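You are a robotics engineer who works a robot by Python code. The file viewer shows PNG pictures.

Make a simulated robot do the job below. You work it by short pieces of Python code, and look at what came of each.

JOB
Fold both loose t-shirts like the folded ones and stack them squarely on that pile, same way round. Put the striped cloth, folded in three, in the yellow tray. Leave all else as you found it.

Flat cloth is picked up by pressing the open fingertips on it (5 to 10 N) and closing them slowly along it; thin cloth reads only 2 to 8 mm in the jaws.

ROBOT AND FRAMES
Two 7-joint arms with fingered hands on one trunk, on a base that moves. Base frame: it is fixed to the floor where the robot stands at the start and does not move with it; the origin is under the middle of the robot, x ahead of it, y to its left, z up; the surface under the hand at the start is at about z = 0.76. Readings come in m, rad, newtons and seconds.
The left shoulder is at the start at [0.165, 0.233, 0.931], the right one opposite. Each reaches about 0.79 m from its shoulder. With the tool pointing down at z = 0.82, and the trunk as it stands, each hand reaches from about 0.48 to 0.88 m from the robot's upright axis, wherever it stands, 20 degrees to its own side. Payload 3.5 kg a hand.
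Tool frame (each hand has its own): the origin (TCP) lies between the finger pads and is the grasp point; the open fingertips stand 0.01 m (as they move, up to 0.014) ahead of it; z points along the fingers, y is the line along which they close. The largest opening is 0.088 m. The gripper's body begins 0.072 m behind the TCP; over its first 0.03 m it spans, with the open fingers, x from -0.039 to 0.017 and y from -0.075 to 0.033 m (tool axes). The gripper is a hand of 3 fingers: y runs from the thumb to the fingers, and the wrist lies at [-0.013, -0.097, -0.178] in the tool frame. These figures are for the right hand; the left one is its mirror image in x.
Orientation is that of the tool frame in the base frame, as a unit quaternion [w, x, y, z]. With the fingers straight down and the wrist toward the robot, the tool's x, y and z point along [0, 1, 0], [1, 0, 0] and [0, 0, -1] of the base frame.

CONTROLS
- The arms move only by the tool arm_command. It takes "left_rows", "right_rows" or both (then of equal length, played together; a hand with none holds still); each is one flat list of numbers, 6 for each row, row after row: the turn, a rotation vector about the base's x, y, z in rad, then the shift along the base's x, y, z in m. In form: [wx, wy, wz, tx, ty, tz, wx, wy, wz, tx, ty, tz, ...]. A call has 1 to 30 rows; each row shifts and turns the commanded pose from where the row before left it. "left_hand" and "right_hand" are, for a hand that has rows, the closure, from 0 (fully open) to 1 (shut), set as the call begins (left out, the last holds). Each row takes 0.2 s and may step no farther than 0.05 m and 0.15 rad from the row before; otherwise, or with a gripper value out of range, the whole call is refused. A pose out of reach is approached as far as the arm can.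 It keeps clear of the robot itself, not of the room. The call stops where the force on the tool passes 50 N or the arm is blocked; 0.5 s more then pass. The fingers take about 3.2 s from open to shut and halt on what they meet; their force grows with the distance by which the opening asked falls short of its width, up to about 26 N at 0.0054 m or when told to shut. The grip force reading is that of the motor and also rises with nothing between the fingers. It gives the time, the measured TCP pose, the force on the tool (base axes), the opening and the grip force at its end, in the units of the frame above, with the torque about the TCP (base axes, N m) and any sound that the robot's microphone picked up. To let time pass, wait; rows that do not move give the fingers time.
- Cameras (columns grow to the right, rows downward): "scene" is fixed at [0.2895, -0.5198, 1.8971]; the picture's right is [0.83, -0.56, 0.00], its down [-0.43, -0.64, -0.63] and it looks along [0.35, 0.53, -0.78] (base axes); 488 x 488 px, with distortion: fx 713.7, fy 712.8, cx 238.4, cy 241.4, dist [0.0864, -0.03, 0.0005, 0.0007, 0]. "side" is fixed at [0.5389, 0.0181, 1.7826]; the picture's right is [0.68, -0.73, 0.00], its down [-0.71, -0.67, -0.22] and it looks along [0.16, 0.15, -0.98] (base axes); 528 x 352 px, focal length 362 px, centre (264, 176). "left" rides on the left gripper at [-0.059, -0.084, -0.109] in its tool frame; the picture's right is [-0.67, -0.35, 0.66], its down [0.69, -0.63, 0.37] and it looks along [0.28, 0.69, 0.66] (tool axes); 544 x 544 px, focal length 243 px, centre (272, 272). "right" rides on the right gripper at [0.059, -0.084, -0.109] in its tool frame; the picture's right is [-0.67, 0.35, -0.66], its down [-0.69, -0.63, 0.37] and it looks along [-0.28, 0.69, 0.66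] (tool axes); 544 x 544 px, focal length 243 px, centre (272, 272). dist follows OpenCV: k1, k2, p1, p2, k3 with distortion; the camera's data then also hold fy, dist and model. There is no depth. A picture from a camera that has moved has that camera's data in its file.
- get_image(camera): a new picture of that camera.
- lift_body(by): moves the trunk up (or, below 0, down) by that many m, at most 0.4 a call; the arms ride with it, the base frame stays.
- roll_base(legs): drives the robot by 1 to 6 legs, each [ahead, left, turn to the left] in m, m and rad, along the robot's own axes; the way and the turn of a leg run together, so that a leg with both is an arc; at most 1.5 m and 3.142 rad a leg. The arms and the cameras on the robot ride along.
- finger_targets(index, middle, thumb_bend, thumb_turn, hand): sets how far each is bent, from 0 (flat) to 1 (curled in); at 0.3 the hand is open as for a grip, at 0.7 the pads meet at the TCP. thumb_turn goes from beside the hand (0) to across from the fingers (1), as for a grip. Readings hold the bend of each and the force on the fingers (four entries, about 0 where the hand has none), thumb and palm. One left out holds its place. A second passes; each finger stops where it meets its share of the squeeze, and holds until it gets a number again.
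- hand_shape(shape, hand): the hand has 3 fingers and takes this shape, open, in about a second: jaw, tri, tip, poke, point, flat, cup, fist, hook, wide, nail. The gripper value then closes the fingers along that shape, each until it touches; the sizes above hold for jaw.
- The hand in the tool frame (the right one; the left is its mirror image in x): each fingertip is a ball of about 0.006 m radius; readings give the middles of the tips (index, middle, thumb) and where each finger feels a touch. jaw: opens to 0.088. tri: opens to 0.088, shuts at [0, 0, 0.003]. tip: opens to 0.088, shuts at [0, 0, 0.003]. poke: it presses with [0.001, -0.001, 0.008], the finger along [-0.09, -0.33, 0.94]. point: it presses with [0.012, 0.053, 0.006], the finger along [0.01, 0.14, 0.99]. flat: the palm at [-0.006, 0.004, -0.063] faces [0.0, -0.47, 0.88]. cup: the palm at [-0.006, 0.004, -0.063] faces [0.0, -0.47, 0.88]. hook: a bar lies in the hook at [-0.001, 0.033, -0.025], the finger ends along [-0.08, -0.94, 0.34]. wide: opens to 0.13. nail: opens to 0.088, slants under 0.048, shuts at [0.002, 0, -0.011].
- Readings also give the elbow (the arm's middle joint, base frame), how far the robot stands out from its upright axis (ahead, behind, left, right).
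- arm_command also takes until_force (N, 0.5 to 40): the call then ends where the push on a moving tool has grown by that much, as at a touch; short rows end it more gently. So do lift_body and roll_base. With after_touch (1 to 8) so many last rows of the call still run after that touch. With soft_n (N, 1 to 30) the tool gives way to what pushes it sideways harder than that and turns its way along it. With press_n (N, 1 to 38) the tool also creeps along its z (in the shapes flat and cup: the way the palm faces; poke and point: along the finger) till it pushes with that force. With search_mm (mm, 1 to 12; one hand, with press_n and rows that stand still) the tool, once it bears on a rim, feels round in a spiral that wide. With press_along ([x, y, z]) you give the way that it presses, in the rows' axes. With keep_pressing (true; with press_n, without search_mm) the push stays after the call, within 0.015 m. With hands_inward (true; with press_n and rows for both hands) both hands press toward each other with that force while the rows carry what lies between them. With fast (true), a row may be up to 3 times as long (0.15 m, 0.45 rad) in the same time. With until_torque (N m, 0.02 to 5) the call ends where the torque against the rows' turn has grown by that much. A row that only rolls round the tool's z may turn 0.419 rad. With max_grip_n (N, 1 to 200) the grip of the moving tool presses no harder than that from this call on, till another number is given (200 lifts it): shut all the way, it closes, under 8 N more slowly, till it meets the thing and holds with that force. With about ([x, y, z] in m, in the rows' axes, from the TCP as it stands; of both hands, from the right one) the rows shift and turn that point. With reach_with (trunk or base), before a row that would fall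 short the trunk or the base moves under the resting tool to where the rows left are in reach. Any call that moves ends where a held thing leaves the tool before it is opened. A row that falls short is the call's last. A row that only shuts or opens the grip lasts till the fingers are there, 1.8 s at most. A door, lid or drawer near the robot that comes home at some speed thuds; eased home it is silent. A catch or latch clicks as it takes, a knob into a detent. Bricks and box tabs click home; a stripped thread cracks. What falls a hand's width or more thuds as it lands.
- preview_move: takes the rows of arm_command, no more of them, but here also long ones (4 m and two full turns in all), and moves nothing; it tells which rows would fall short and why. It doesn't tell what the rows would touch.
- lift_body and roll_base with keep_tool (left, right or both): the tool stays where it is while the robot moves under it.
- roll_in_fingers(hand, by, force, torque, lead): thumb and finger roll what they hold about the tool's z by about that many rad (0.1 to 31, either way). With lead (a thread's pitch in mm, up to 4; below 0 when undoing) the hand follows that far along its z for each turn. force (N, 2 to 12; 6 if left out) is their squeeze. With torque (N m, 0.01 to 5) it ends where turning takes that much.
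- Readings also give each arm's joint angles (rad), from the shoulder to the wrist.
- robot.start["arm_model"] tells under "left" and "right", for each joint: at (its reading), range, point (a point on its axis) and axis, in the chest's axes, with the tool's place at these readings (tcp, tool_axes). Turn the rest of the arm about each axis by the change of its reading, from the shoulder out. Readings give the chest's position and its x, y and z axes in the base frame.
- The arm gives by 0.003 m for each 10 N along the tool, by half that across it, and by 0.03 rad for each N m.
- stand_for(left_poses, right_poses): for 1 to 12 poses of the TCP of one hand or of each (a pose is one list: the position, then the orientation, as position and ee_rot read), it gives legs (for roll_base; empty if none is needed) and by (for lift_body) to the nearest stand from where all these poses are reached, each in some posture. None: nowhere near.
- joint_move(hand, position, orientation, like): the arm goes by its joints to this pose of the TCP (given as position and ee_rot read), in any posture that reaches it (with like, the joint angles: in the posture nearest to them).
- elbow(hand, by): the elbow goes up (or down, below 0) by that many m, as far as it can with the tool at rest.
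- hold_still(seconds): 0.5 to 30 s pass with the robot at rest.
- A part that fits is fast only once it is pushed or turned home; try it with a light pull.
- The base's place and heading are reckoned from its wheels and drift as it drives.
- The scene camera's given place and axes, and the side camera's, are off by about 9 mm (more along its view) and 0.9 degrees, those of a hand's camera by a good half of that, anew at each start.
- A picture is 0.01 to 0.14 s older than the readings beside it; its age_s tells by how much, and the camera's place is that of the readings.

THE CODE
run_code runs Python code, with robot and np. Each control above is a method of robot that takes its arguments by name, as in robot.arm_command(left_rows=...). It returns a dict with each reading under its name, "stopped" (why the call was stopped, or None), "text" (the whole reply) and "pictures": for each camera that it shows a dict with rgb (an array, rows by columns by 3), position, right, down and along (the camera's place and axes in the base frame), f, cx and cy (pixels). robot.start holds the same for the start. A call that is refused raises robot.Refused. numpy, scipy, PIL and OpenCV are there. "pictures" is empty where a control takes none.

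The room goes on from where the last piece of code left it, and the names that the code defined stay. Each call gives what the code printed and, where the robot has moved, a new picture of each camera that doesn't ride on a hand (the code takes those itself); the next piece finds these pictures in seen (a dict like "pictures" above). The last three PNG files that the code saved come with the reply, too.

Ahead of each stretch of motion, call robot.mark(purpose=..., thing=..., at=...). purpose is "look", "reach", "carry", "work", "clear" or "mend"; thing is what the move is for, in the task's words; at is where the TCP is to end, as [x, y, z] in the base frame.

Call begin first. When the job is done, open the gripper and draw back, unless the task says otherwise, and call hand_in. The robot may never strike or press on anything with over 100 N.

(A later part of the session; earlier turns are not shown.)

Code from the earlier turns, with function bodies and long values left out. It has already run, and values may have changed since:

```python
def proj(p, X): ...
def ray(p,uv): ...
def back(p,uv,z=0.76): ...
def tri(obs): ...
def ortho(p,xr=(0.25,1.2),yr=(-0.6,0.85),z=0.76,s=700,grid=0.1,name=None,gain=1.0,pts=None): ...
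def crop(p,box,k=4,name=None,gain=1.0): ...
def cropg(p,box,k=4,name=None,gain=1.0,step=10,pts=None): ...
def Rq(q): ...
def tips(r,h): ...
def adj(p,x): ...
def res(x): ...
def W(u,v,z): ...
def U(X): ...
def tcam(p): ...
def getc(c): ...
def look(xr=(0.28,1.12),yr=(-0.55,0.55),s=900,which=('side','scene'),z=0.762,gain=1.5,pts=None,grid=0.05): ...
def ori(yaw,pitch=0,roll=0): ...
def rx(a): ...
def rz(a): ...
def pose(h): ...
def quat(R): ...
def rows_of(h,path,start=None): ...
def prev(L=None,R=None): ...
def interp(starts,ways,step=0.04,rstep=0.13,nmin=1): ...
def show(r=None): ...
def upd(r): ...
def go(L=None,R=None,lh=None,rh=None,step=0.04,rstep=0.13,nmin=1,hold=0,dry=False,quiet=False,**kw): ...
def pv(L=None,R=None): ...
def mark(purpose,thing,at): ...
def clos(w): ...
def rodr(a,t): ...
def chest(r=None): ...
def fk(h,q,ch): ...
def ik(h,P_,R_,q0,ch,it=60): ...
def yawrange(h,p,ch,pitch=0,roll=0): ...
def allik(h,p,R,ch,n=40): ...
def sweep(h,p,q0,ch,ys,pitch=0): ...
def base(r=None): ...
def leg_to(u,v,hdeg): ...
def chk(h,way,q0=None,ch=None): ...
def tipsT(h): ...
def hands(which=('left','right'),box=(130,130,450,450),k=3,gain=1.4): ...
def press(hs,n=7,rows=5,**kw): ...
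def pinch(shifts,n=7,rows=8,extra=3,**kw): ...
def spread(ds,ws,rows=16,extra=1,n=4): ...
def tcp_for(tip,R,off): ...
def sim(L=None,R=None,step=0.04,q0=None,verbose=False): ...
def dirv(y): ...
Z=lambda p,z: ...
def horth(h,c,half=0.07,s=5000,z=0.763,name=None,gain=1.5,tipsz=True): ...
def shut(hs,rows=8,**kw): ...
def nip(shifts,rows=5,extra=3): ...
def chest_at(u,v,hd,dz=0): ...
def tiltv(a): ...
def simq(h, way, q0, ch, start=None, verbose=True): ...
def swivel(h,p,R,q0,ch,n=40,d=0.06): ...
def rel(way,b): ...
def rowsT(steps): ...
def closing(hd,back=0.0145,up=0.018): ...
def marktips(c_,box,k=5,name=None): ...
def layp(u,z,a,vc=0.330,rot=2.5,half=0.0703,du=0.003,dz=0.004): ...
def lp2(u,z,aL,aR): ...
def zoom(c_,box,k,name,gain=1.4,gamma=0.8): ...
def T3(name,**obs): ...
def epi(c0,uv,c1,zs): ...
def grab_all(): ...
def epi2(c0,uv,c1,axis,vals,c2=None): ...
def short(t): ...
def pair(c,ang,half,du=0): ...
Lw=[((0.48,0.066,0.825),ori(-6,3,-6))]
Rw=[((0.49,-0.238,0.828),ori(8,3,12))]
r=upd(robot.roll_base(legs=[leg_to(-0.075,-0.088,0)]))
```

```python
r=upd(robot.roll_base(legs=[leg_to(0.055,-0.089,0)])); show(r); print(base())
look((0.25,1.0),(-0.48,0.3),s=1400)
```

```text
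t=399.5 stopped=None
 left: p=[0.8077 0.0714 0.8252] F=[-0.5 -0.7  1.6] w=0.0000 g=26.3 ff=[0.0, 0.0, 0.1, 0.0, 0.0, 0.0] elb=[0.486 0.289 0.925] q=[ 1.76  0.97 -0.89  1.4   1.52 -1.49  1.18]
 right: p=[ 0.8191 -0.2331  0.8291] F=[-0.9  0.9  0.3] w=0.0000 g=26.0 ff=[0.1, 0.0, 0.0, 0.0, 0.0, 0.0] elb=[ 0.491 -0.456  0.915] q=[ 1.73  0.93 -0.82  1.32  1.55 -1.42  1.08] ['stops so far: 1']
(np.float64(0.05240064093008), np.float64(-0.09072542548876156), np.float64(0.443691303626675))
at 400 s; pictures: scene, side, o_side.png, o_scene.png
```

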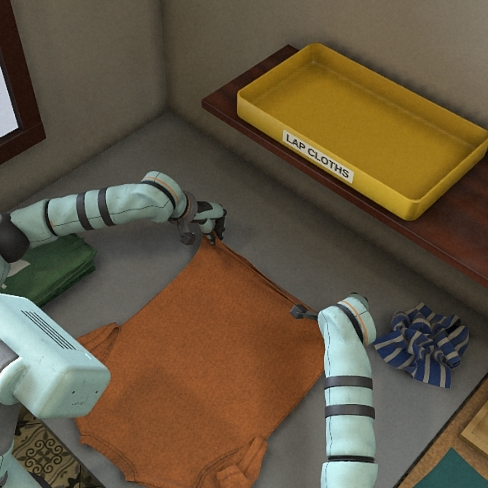

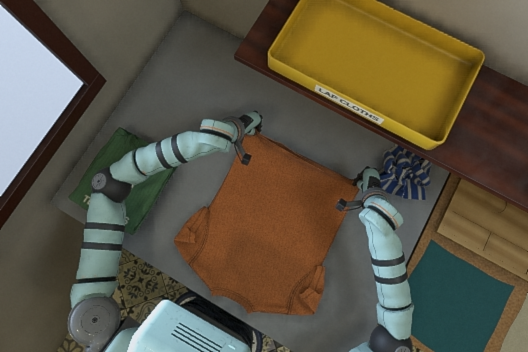

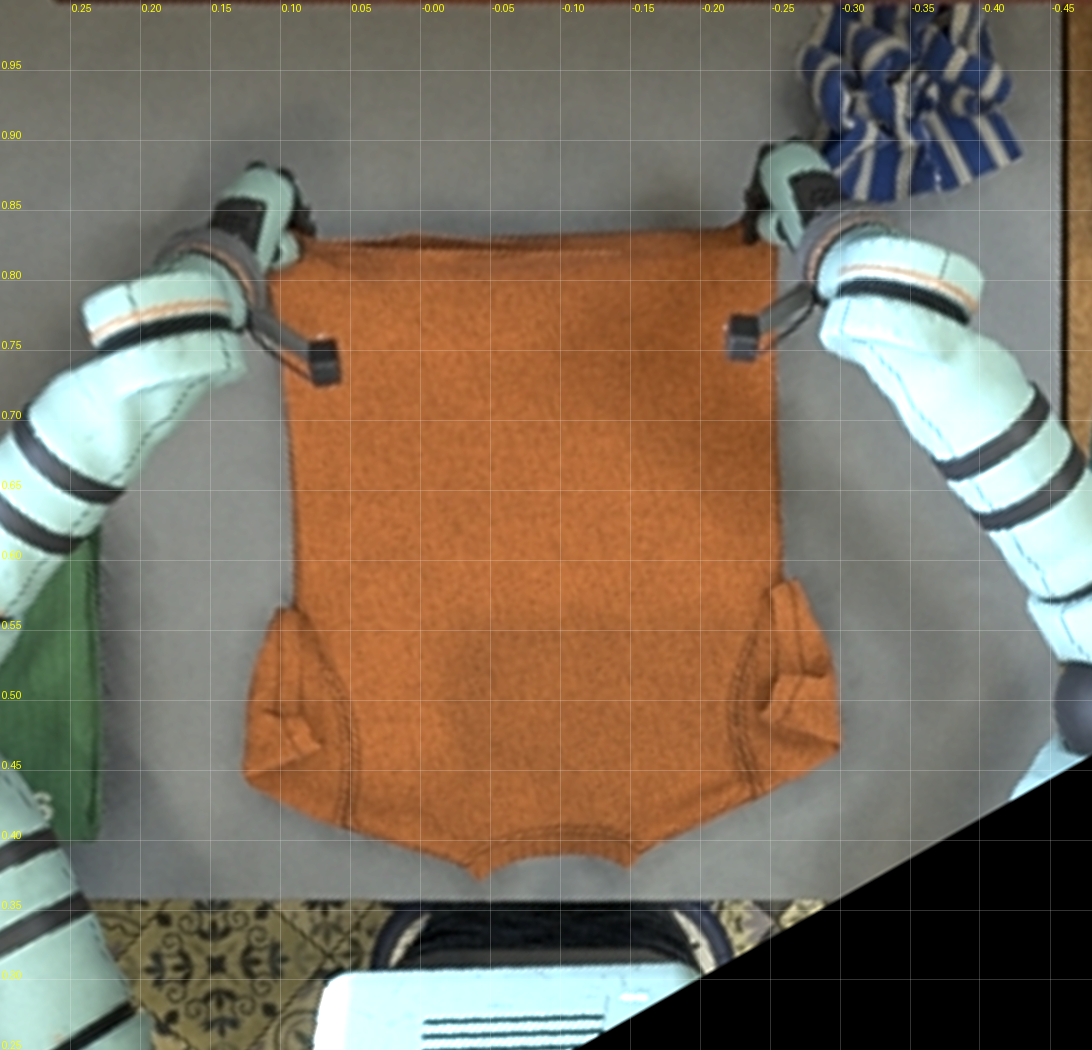

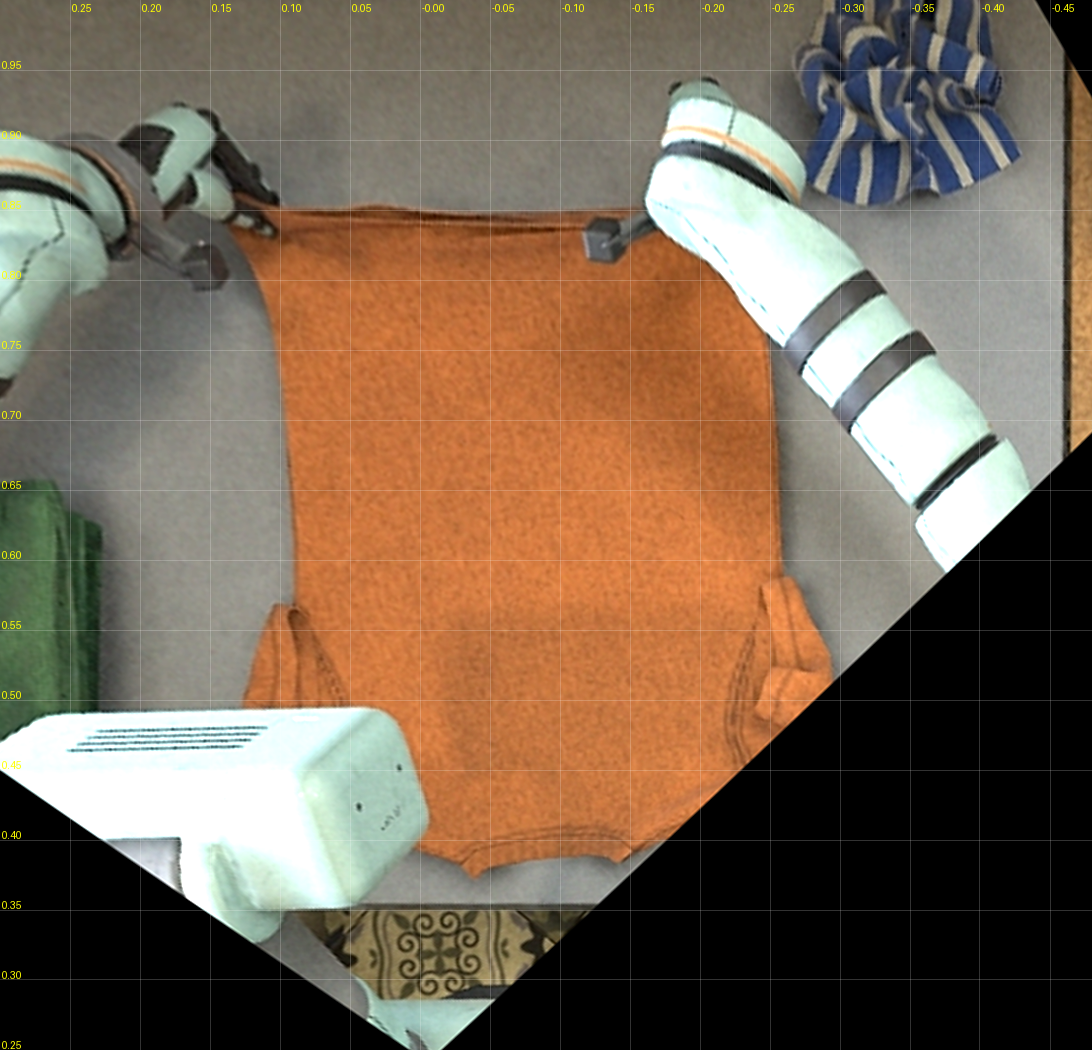

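```python
Lw=[((0.818,0.072,0.80),ori(-5,0,-5)),((0.824,0.072,0.785),ori(-5,0,-5))]; Rw=[((0.829,-0.232,0.802),ori(8,0,8)),((0.836,-0.232,0.786),ori(8,0,6))]
sim(L=Lw+[((0.875,0.072,0.787),ori(-5,15,-5))],R=Rw+[((0.88,-0.228,0.79),ori(8,15,6))],step=0.02)
go(L=Lw,R=Rw,step=0.01)
mark('clear','orange t-shirt',(0.875,0.072,0.80))
go(L=[((0.838,0.072,0.784),ori(-5,3,-5))],R=[((0.85,-0.231,0.786),ori(8,3,5))],lh=clos(0.03),rh=clos(0.026),nmin=6,hold=2)
print(tipsT('left'),tipsT('right'))
hands(box=(100,130,450,480),k=3)
```

```text
left: maxerr 0.000 elbow zmin 0.891 v[0.26,0.28] end [0.5  0.26 0.89] wrist zmin 0.93 zmax 0.99 umax 0.74 vmax 0.11 qend [ 1.69  0.84 -0.91  1.19  1.15 -1.12  1.04] q4[1.19,1.33]
 right: maxerr 0.000 elbow zmin 0.888 v[-0.44,-0.42] end [ 0.5  -0.42  0.89] wrist zmin 0.93 zmax 0.99 umax 0.75 vmax -0.28 qend [ 1.69  0.79 -0.87  1.13  1.18 -1.1   0.95] q4[1.13,1.24]
6 rows: every row is in reach
t=402.5 stopped=None
 left: p=[0.8243 0.0717 0.7845] F=[ 0.2 -0.1  1.6] w=0.0000 g=25.9 ff=[0.0, 0.1, 0.0, 0.0, 0.0, 0.1] elb=[0.494 0.272 0.909] q=[ 1.73  0.89 -0.92  1.27  1.48 -1.44  1.1 ]
 right: p=[ 0.8359 -0.2316  0.7854] F=[-1.8 -0.1  1.3] w=0.0000 g=26.1 ff=[0.0, 0.0, 0.0, 0.0, 0.1, 0.0] elb=[ 0.502 -0.429  0.905] q=[ 1.74  0.83 -0.87  1.18  1.49 -1.42  1.  ] ["left joints allow a turn about the tool's z of: [1.047, -1.396]", "right joints allow a turn about the tool's z of: [1.222, -0.873]", 'stops so far: 1']
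t=404.9 stopped=None
 left: p=[0.8373 0.0725 0.7838] F=[-0.1 -0.7  0.5] w=0.0310 g=0.1 ff=[0.0, 0.0, 0.1, 0.0, 0.0, 0.0] elb=[0.496 0.269 0.906] q=[ 1.73  0.87 -0.91  1.24  1.42 -1.38  1.07]
 right: p=[ 0.8498 -0.2319  0.7863] F=[-1.1 -1.5  0.5] w=0.0277 g=0.1 ff=[0.0, 0.0, 0.0, 0.1, 0.1, 0.0] elb=[ 0.504 -0.423  0.903] q=[ 1.74  0.81 -0.87  1.14  1.43 -1.37  0.96] ["left joints allow a turn about the tool's z of: [1.047, -1.222]", "right joints allow a turn about the tool's z of: [1.222, -0.873]", 'stops so far: 1']
[[0.8577 0.0655 0.7817]
 [0.8585 0.0797 0.7809]
 [0.8154 0.0749 0.7803]] [[ 0.8673 -0.2238  0.7848]
 [ 0.8698 -0.2383  0.783 ]
 [ 0.8305 -0.2345  0.7829]]
at 405 s; pictures: scene, side, h_left.png, h_right.png
```

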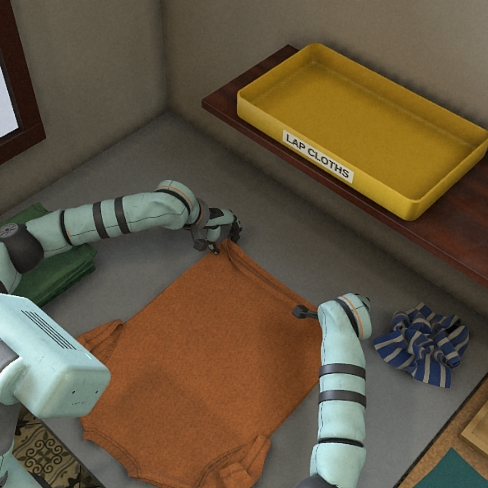

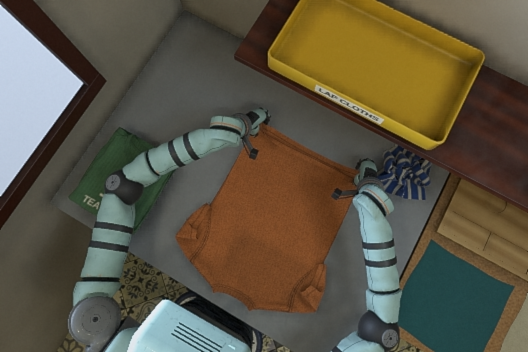

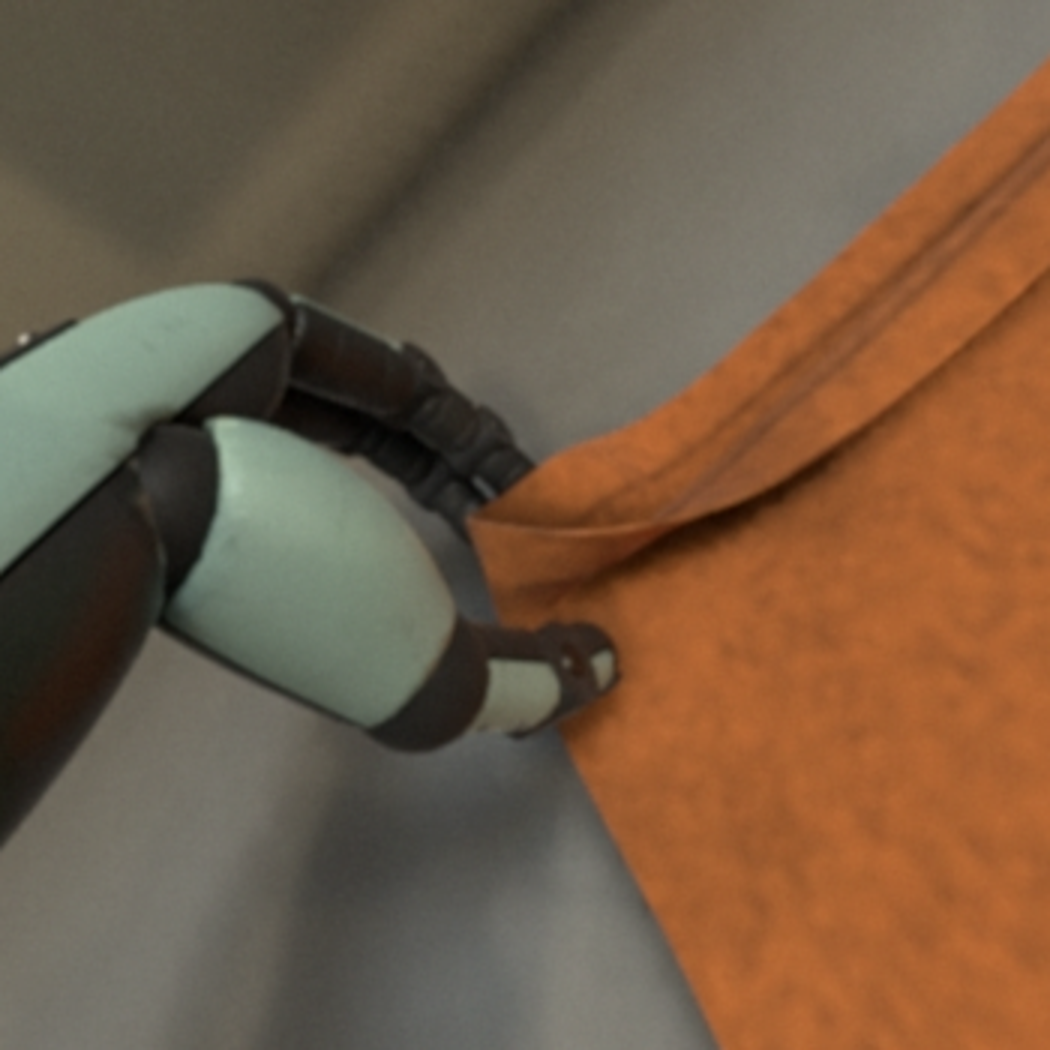

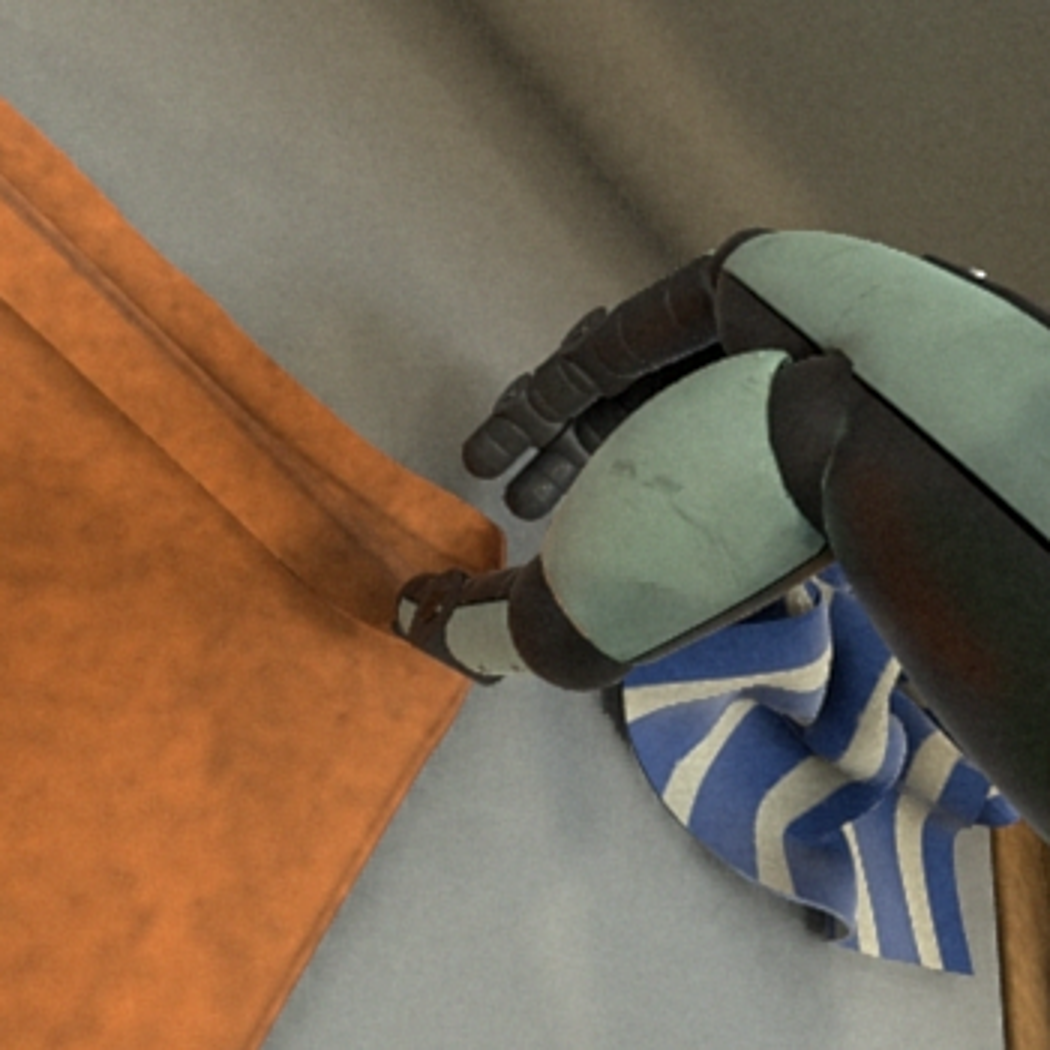

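```python
Lw=[((0.865,0.066,0.783),ori(-5,12,-5)),((0.895,0.060,0.787),ori(-5,22,-5))]
Rw=[((0.872,-0.226,0.787),ori(8,12,5)),((0.893,-0.22,0.792),ori(8,22,5))]
sim(L=Lw,R=Rw,step=0.012)
go(L=Lw,R=Rw,step=0.011)
look((0.25,1.0),(-0.48,0.3),s=1400,which=('scene',))
hands(box=(0,0,544,544),k=2)
```

```text
left: maxerr 0.000 elbow zmin 0.881 v[0.25,0.26] end [0.5  0.25 0.88] wrist zmin 0.91 zmax 0.95 umax 0.74 vmax 0.11 qend [ 1.67  0.79 -0.91  1.16  0.96 -0.99  1.09] q4[1.16,1.21]
 right: maxerr 0.000 elbow zmin 0.878 v[-0.42,-0.42] end [ 0.5  -0.42  0.88] wrist zmin 0.92 zmax 0.95 umax 0.75 vmax -0.27 qend [ 1.67  0.78 -0.88  1.16  0.98 -0.99  1.02] q4[1.12,1.16]
6 rows: every row is in reach
t=406.8 stopped=None
 left: p=[0.8958 0.0603 0.7868] F=[ 0.2 -0.  -0.4] w=0.0310 g=0.0 ff=[0.0, 0.1, 0.0, 0.0, 0.1, 0.0] elb=[0.498 0.255 0.881] q=[ 1.66  0.8  -0.9   1.19  0.95 -1.01  1.11]
 right: p=[ 0.8929 -0.2202  0.7925] F=[-0.7  0.7  0.5] w=0.0275 g=0.0 ff=[0.0, 0.1, 0.0, 0.0, 0.0, 0.0] elb=[ 0.5   -0.424  0.88 ] q=[ 1.66  0.79 -0.86  1.19  0.98 -1.01  1.03] ["left joints allow a turn about the tool's z of: [1.047, -1.222]", "right joints allow a turn about the tool's z of: [1.222, -1.047]", 'stops so far: 1']
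at 407 s; pictures: scene, side, o_scene.png, h_left.png, h_right.png
```

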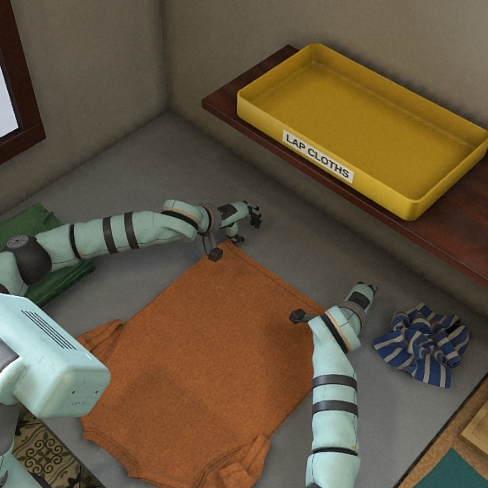

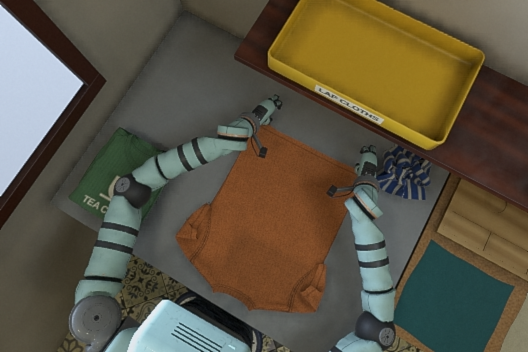

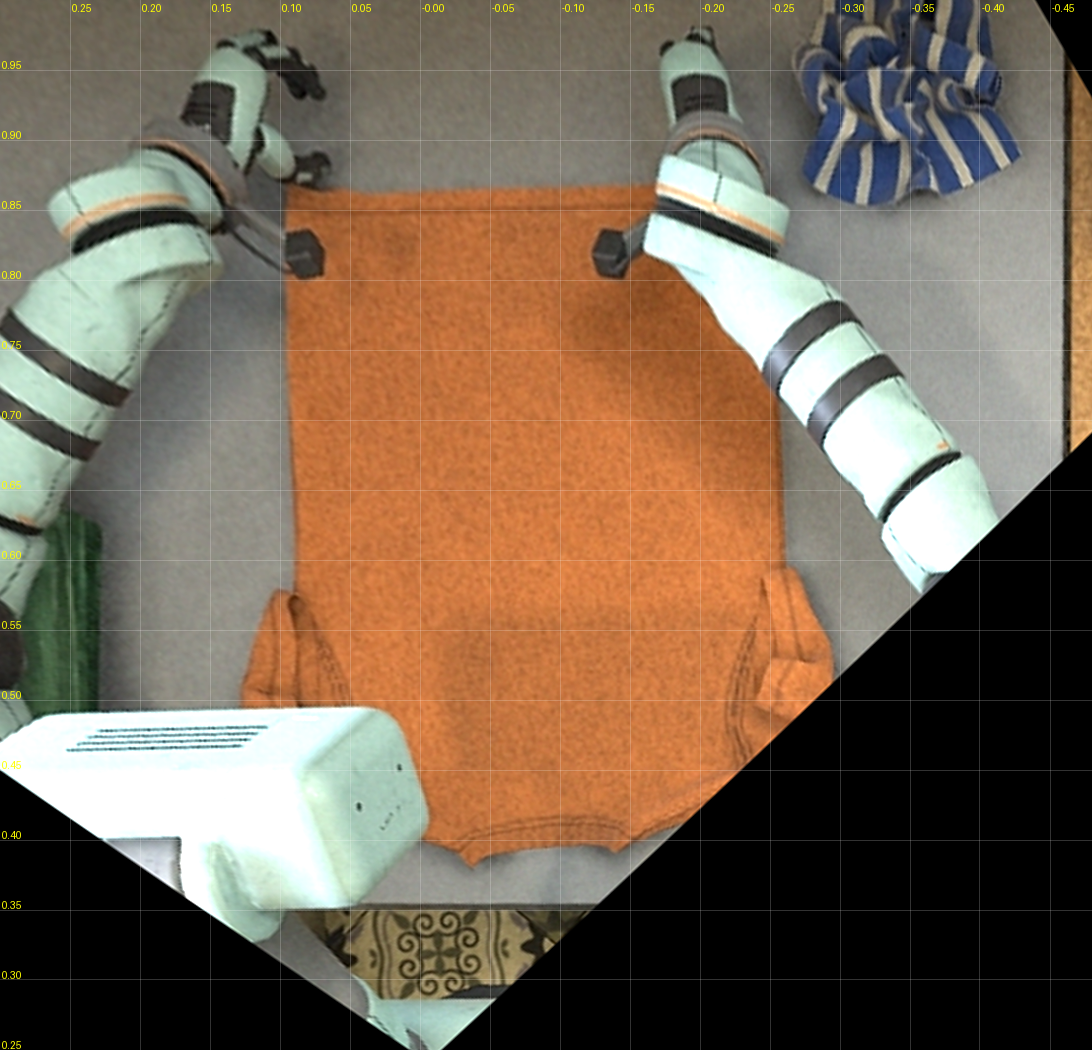

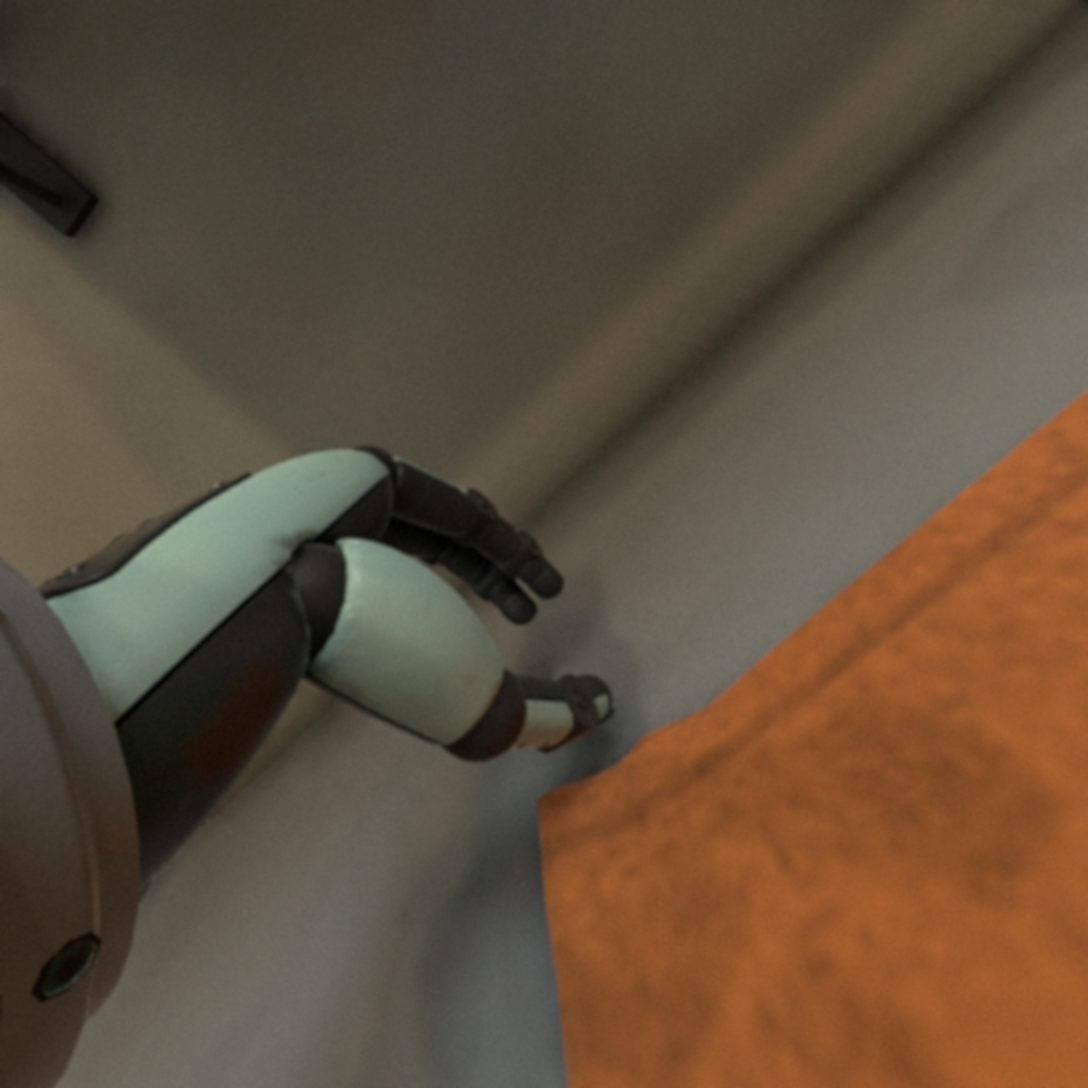

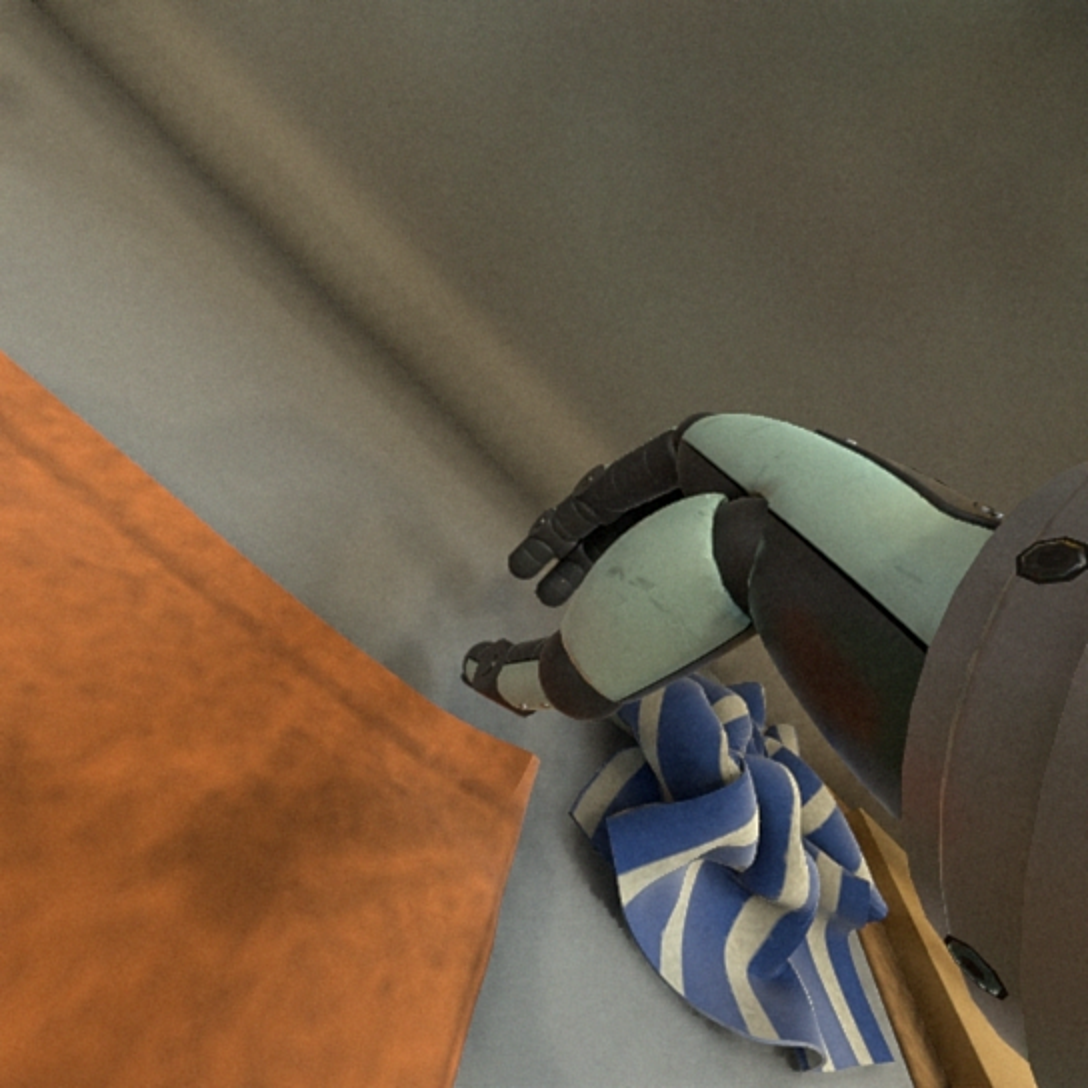

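```python
mark('reach','orange t-shirt sleeves',(0.52,0.05,0.80))
Lw=[((0.86,0.06,0.84),ori(-10,15,-3)),((0.66,0.05,0.84),ori(-25,0,0))]
Rw=[((0.86,-0.22,0.84),ori(12,15,3)),((0.67,-0.22,0.84),ori(25,0,0))]
sim(L=Lw,R=Rw)
go(L=Lw,R=Rw,lh=clos(0.012),rh=clos(0.012))
look((0.33,0.93),(-0.4,0.25),s=1600,which=('side',))
hands(box=(0,0,544,544),k=2)
```

```text
left: maxerr 0.000 elbow zmin 0.902 v[0.26,0.35] end [0.45 0.35 0.95] wrist zmin 0.96 zmax 1.02 umax 0.74 vmax 0.11 qend [ 1.73  1.22 -0.89  1.98  1.75 -1.58  1.22] q4[1.20,1.98]
 right: maxerr 0.000 elbow zmin 0.898 v[-0.51,-0.43] end [ 0.45 -0.51  0.94] wrist zmin 0.96 zmax 1.02 umax 0.74 vmax -0.27 qend [ 1.71  1.18 -0.86  1.94  1.74 -1.61  1.2 ] q4[1.19,1.94]
8 rows: every row is in reach
t=409.4 stopped=None
 left: p=[0.6587 0.05   0.8405] F=[0.8 0.6 0.3] w=0.0121 g=0.1 ff=[0.0, 0.0, 0.0, 0.0, 0.0, 0.0] elb=[0.442 0.35  0.951] q=[ 1.74  1.23 -0.89  2.    1.75 -1.58  1.23]
 right: p=[ 0.6701 -0.2194  0.8394] F=[-1.8 -0.2  0.7] w=0.0121 g=0.0 ff=[0.0, 0.0, 0.1, 0.0, 0.0, 0.0] elb=[ 0.451 -0.515  0.945] q=[ 1.72  1.19 -0.87  1.95  1.74 -1.61  1.22] ["left joints allow a turn about the tool's z of: [1.745, -1.92]", "right joints allow a turn about the tool's z of: [1.92, -1.745]", 'stops so far: 1']
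at 409 s; pictures: scene, side, o_side.png, h_left.png, h_right.png
```

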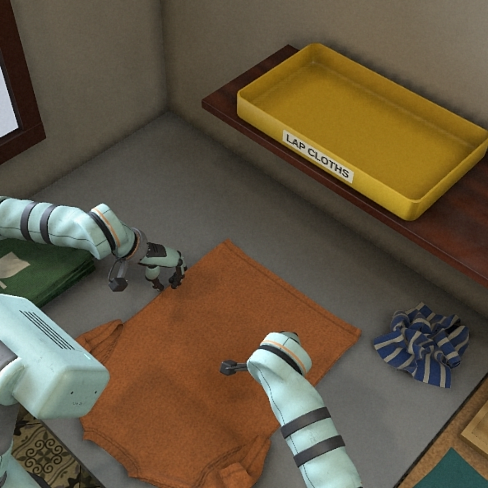

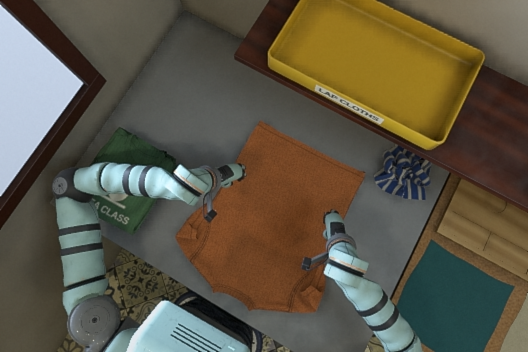

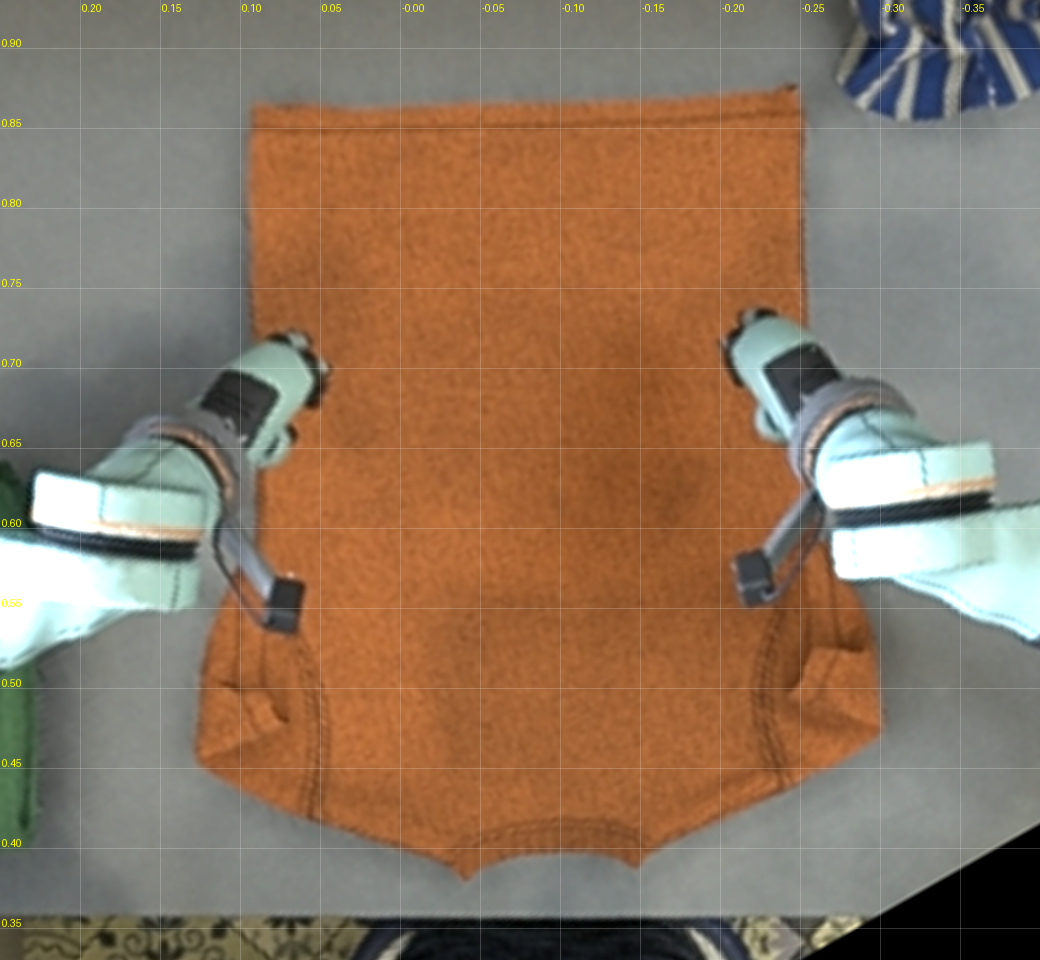

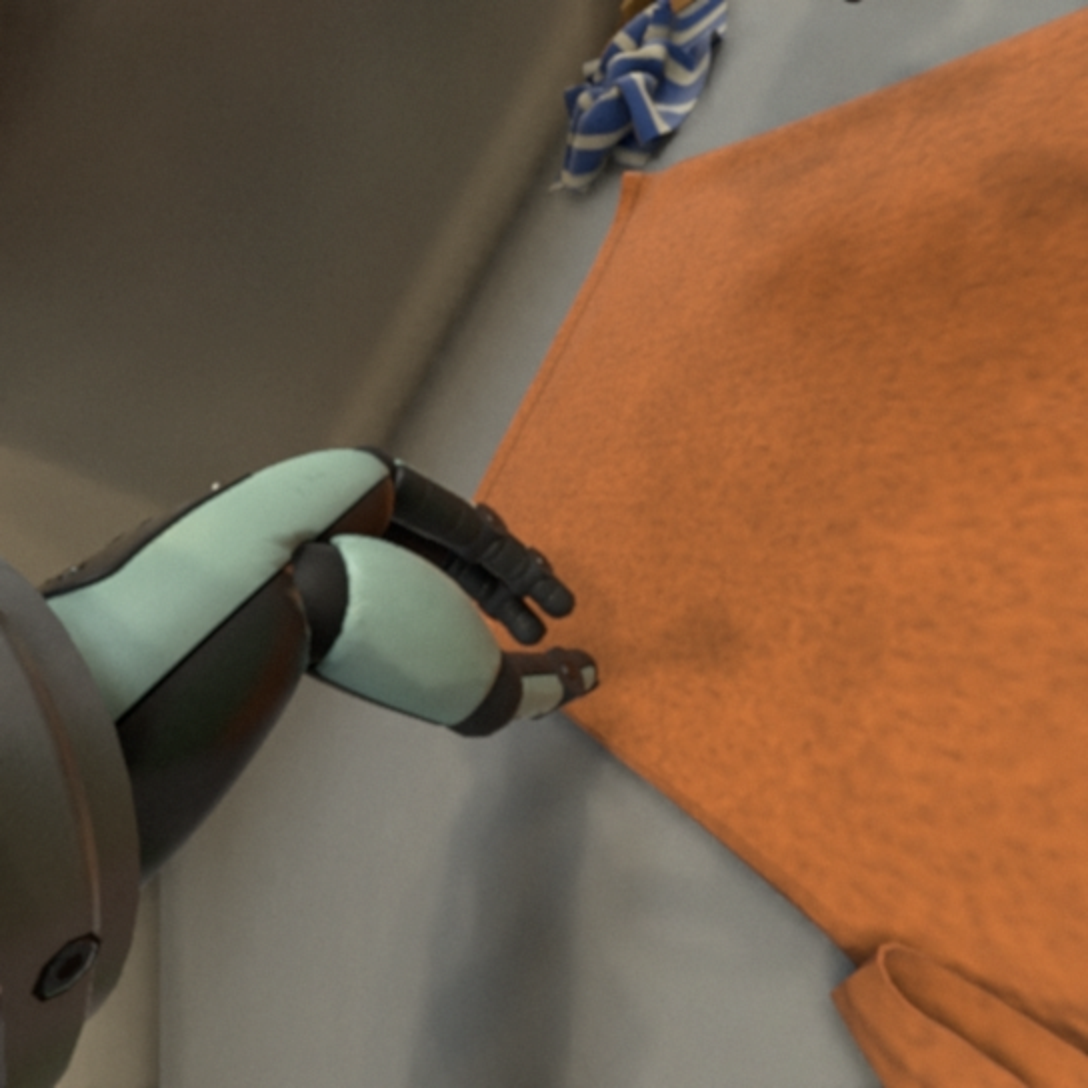

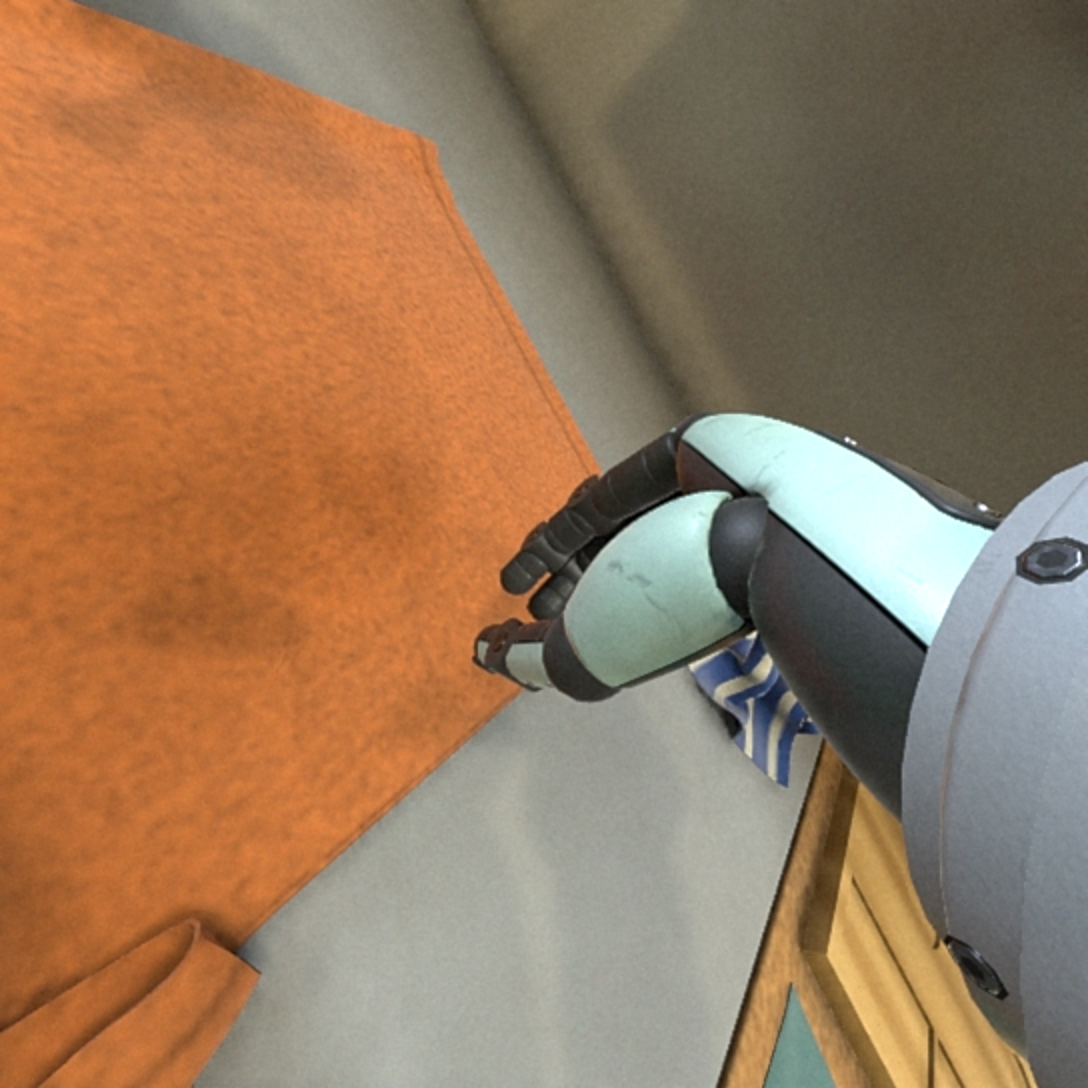

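```python
r=upd(robot.roll_base(legs=[leg_to(-0.07,-0.089,0)])); show(r); print(base())
hands(box=(0,0,544,544),k=2)
```

```text
t=411.2 stopped=None
 left: p=[0.5409 0.0458 0.8406] F=[-0.2  0.1  1.3] w=0.0121 g=0.0 ff=[0.0, 0.0, 0.2, 0.0, 0.0, 0.0] elb=[0.328 0.348 0.951] q=[ 1.74  1.23 -0.89  2.    1.75 -1.58  1.24]
 right: p=[ 0.549  -0.2237  0.8394] F=[-1.   0.1  0.6] w=0.0121 g=0.0 ff=[0.0, 0.0, 0.1, 0.0, 0.0, 0.0] elb=[ 0.326 -0.518  0.945] q=[ 1.72  1.19 -0.87  1.96  1.74 -1.61  1.22] ['stops so far: 1']
(np.float64(-0.06399098602979525), np.float64(-0.08807794109159539), np.float64(-0.5876327276088061))
at 411 s; pictures: scene, side, h_left.png, h_right.png
```

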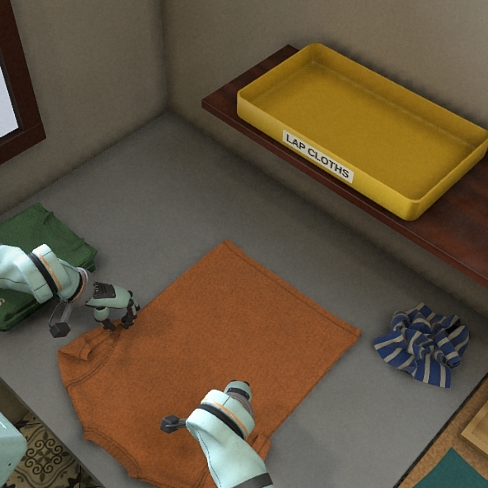

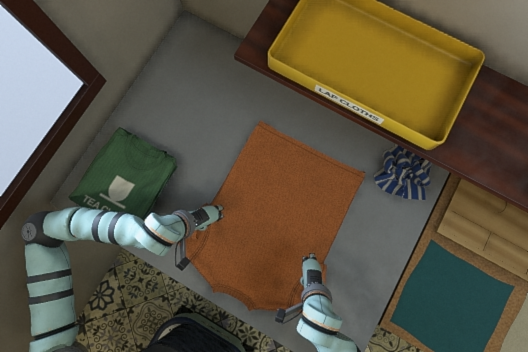

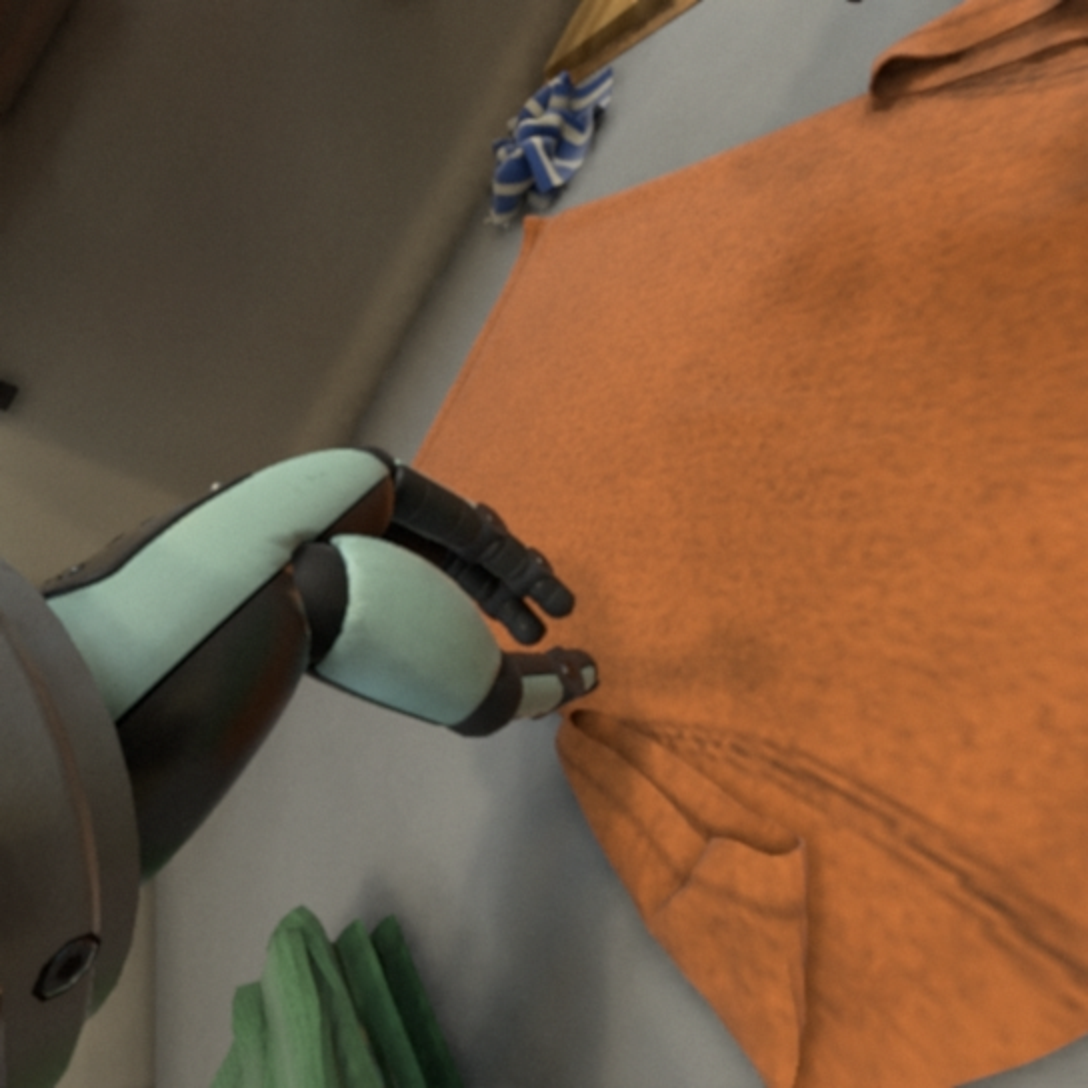

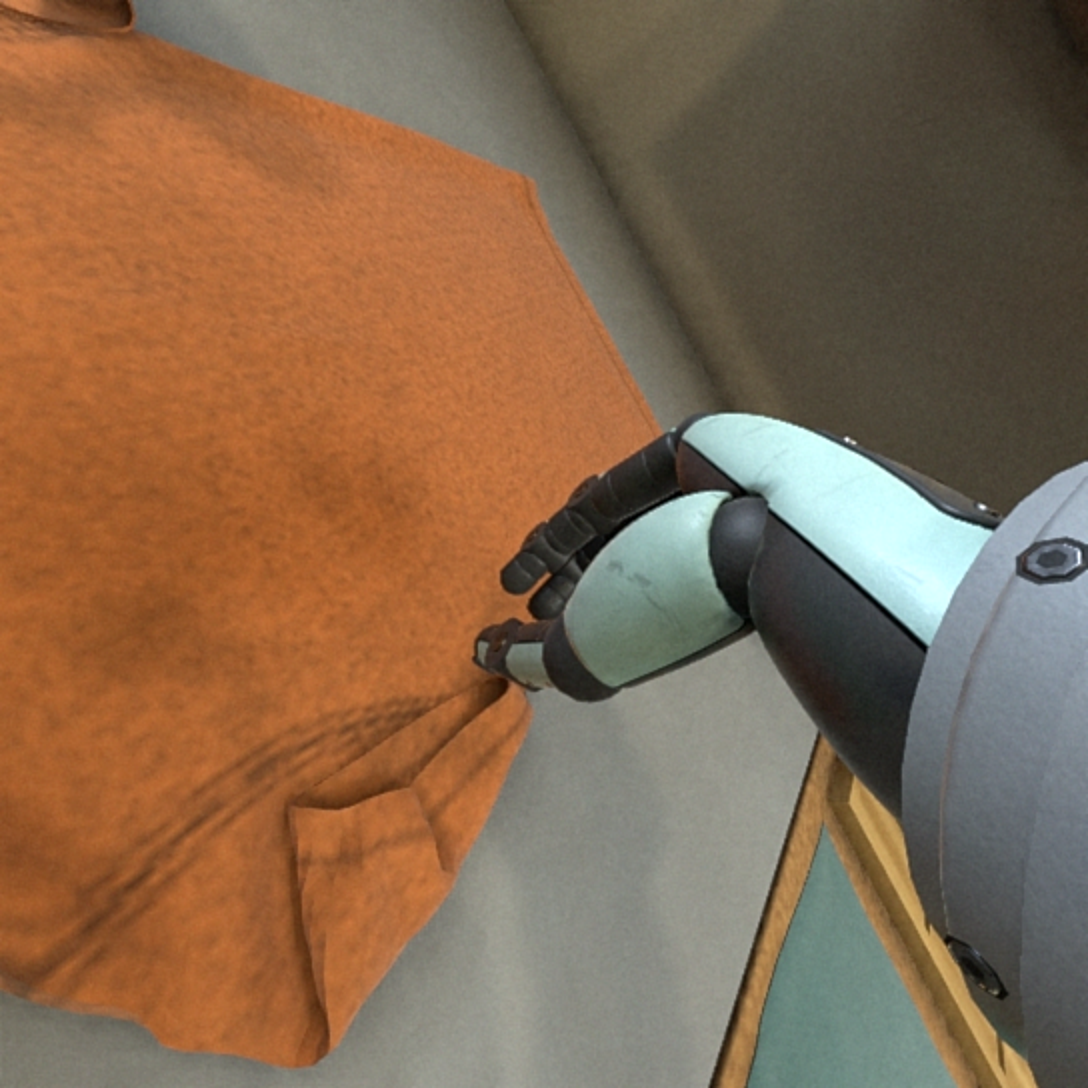

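```python
mark('work','orange t-shirt sleeves',(0.49,0.18,0.79))
oL=ori(-20,0,0); oR=ori(20,0,0)
Lw=[((0.503,0.042,0.80),oL),((0.500,0.047,0.7745),oL),((0.497,0.10,0.7745),oL),((0.492,0.14,0.777),oL),((0.49,0.178,0.783),oL),((0.49,0.178,0.83),oL)]
Rw=[((0.518,-0.212,0.80),oR),((0.516,-0.217,0.7745),oR),((0.513,-0.27,0.7745),oR),((0.509,-0.312,0.777),oR),((0.507,-0.352,0.783),oR),((0.507,-0.352,0.83),oR)]
sim(L=Lw,R=Rw,step=0.015)
```

```text
left: maxerr 0.000 elbow zmin 0.925 v[0.35,0.43] end [0.2  0.43 0.99] wrist zmin 0.95 zmax 1.01 umax 0.44 vmax 0.22 qend [ 1.46  1.74 -0.77  2.18  1.82 -1.25  0.97] q4[2.05,2.24]
 right: maxerr 0.000 elbow zmin 0.915 v[-0.60,-0.52] end [ 0.22 -0.6   0.97] wrist zmin 0.95 zmax 1.01 umax 0.45 vmax -0.26 qend [ 1.45  1.65 -0.74  2.1   1.82 -1.31  0.95] q4[1.99,2.16]
20 rows: every row is in reach
at 411 s; pictures: scene, side
```

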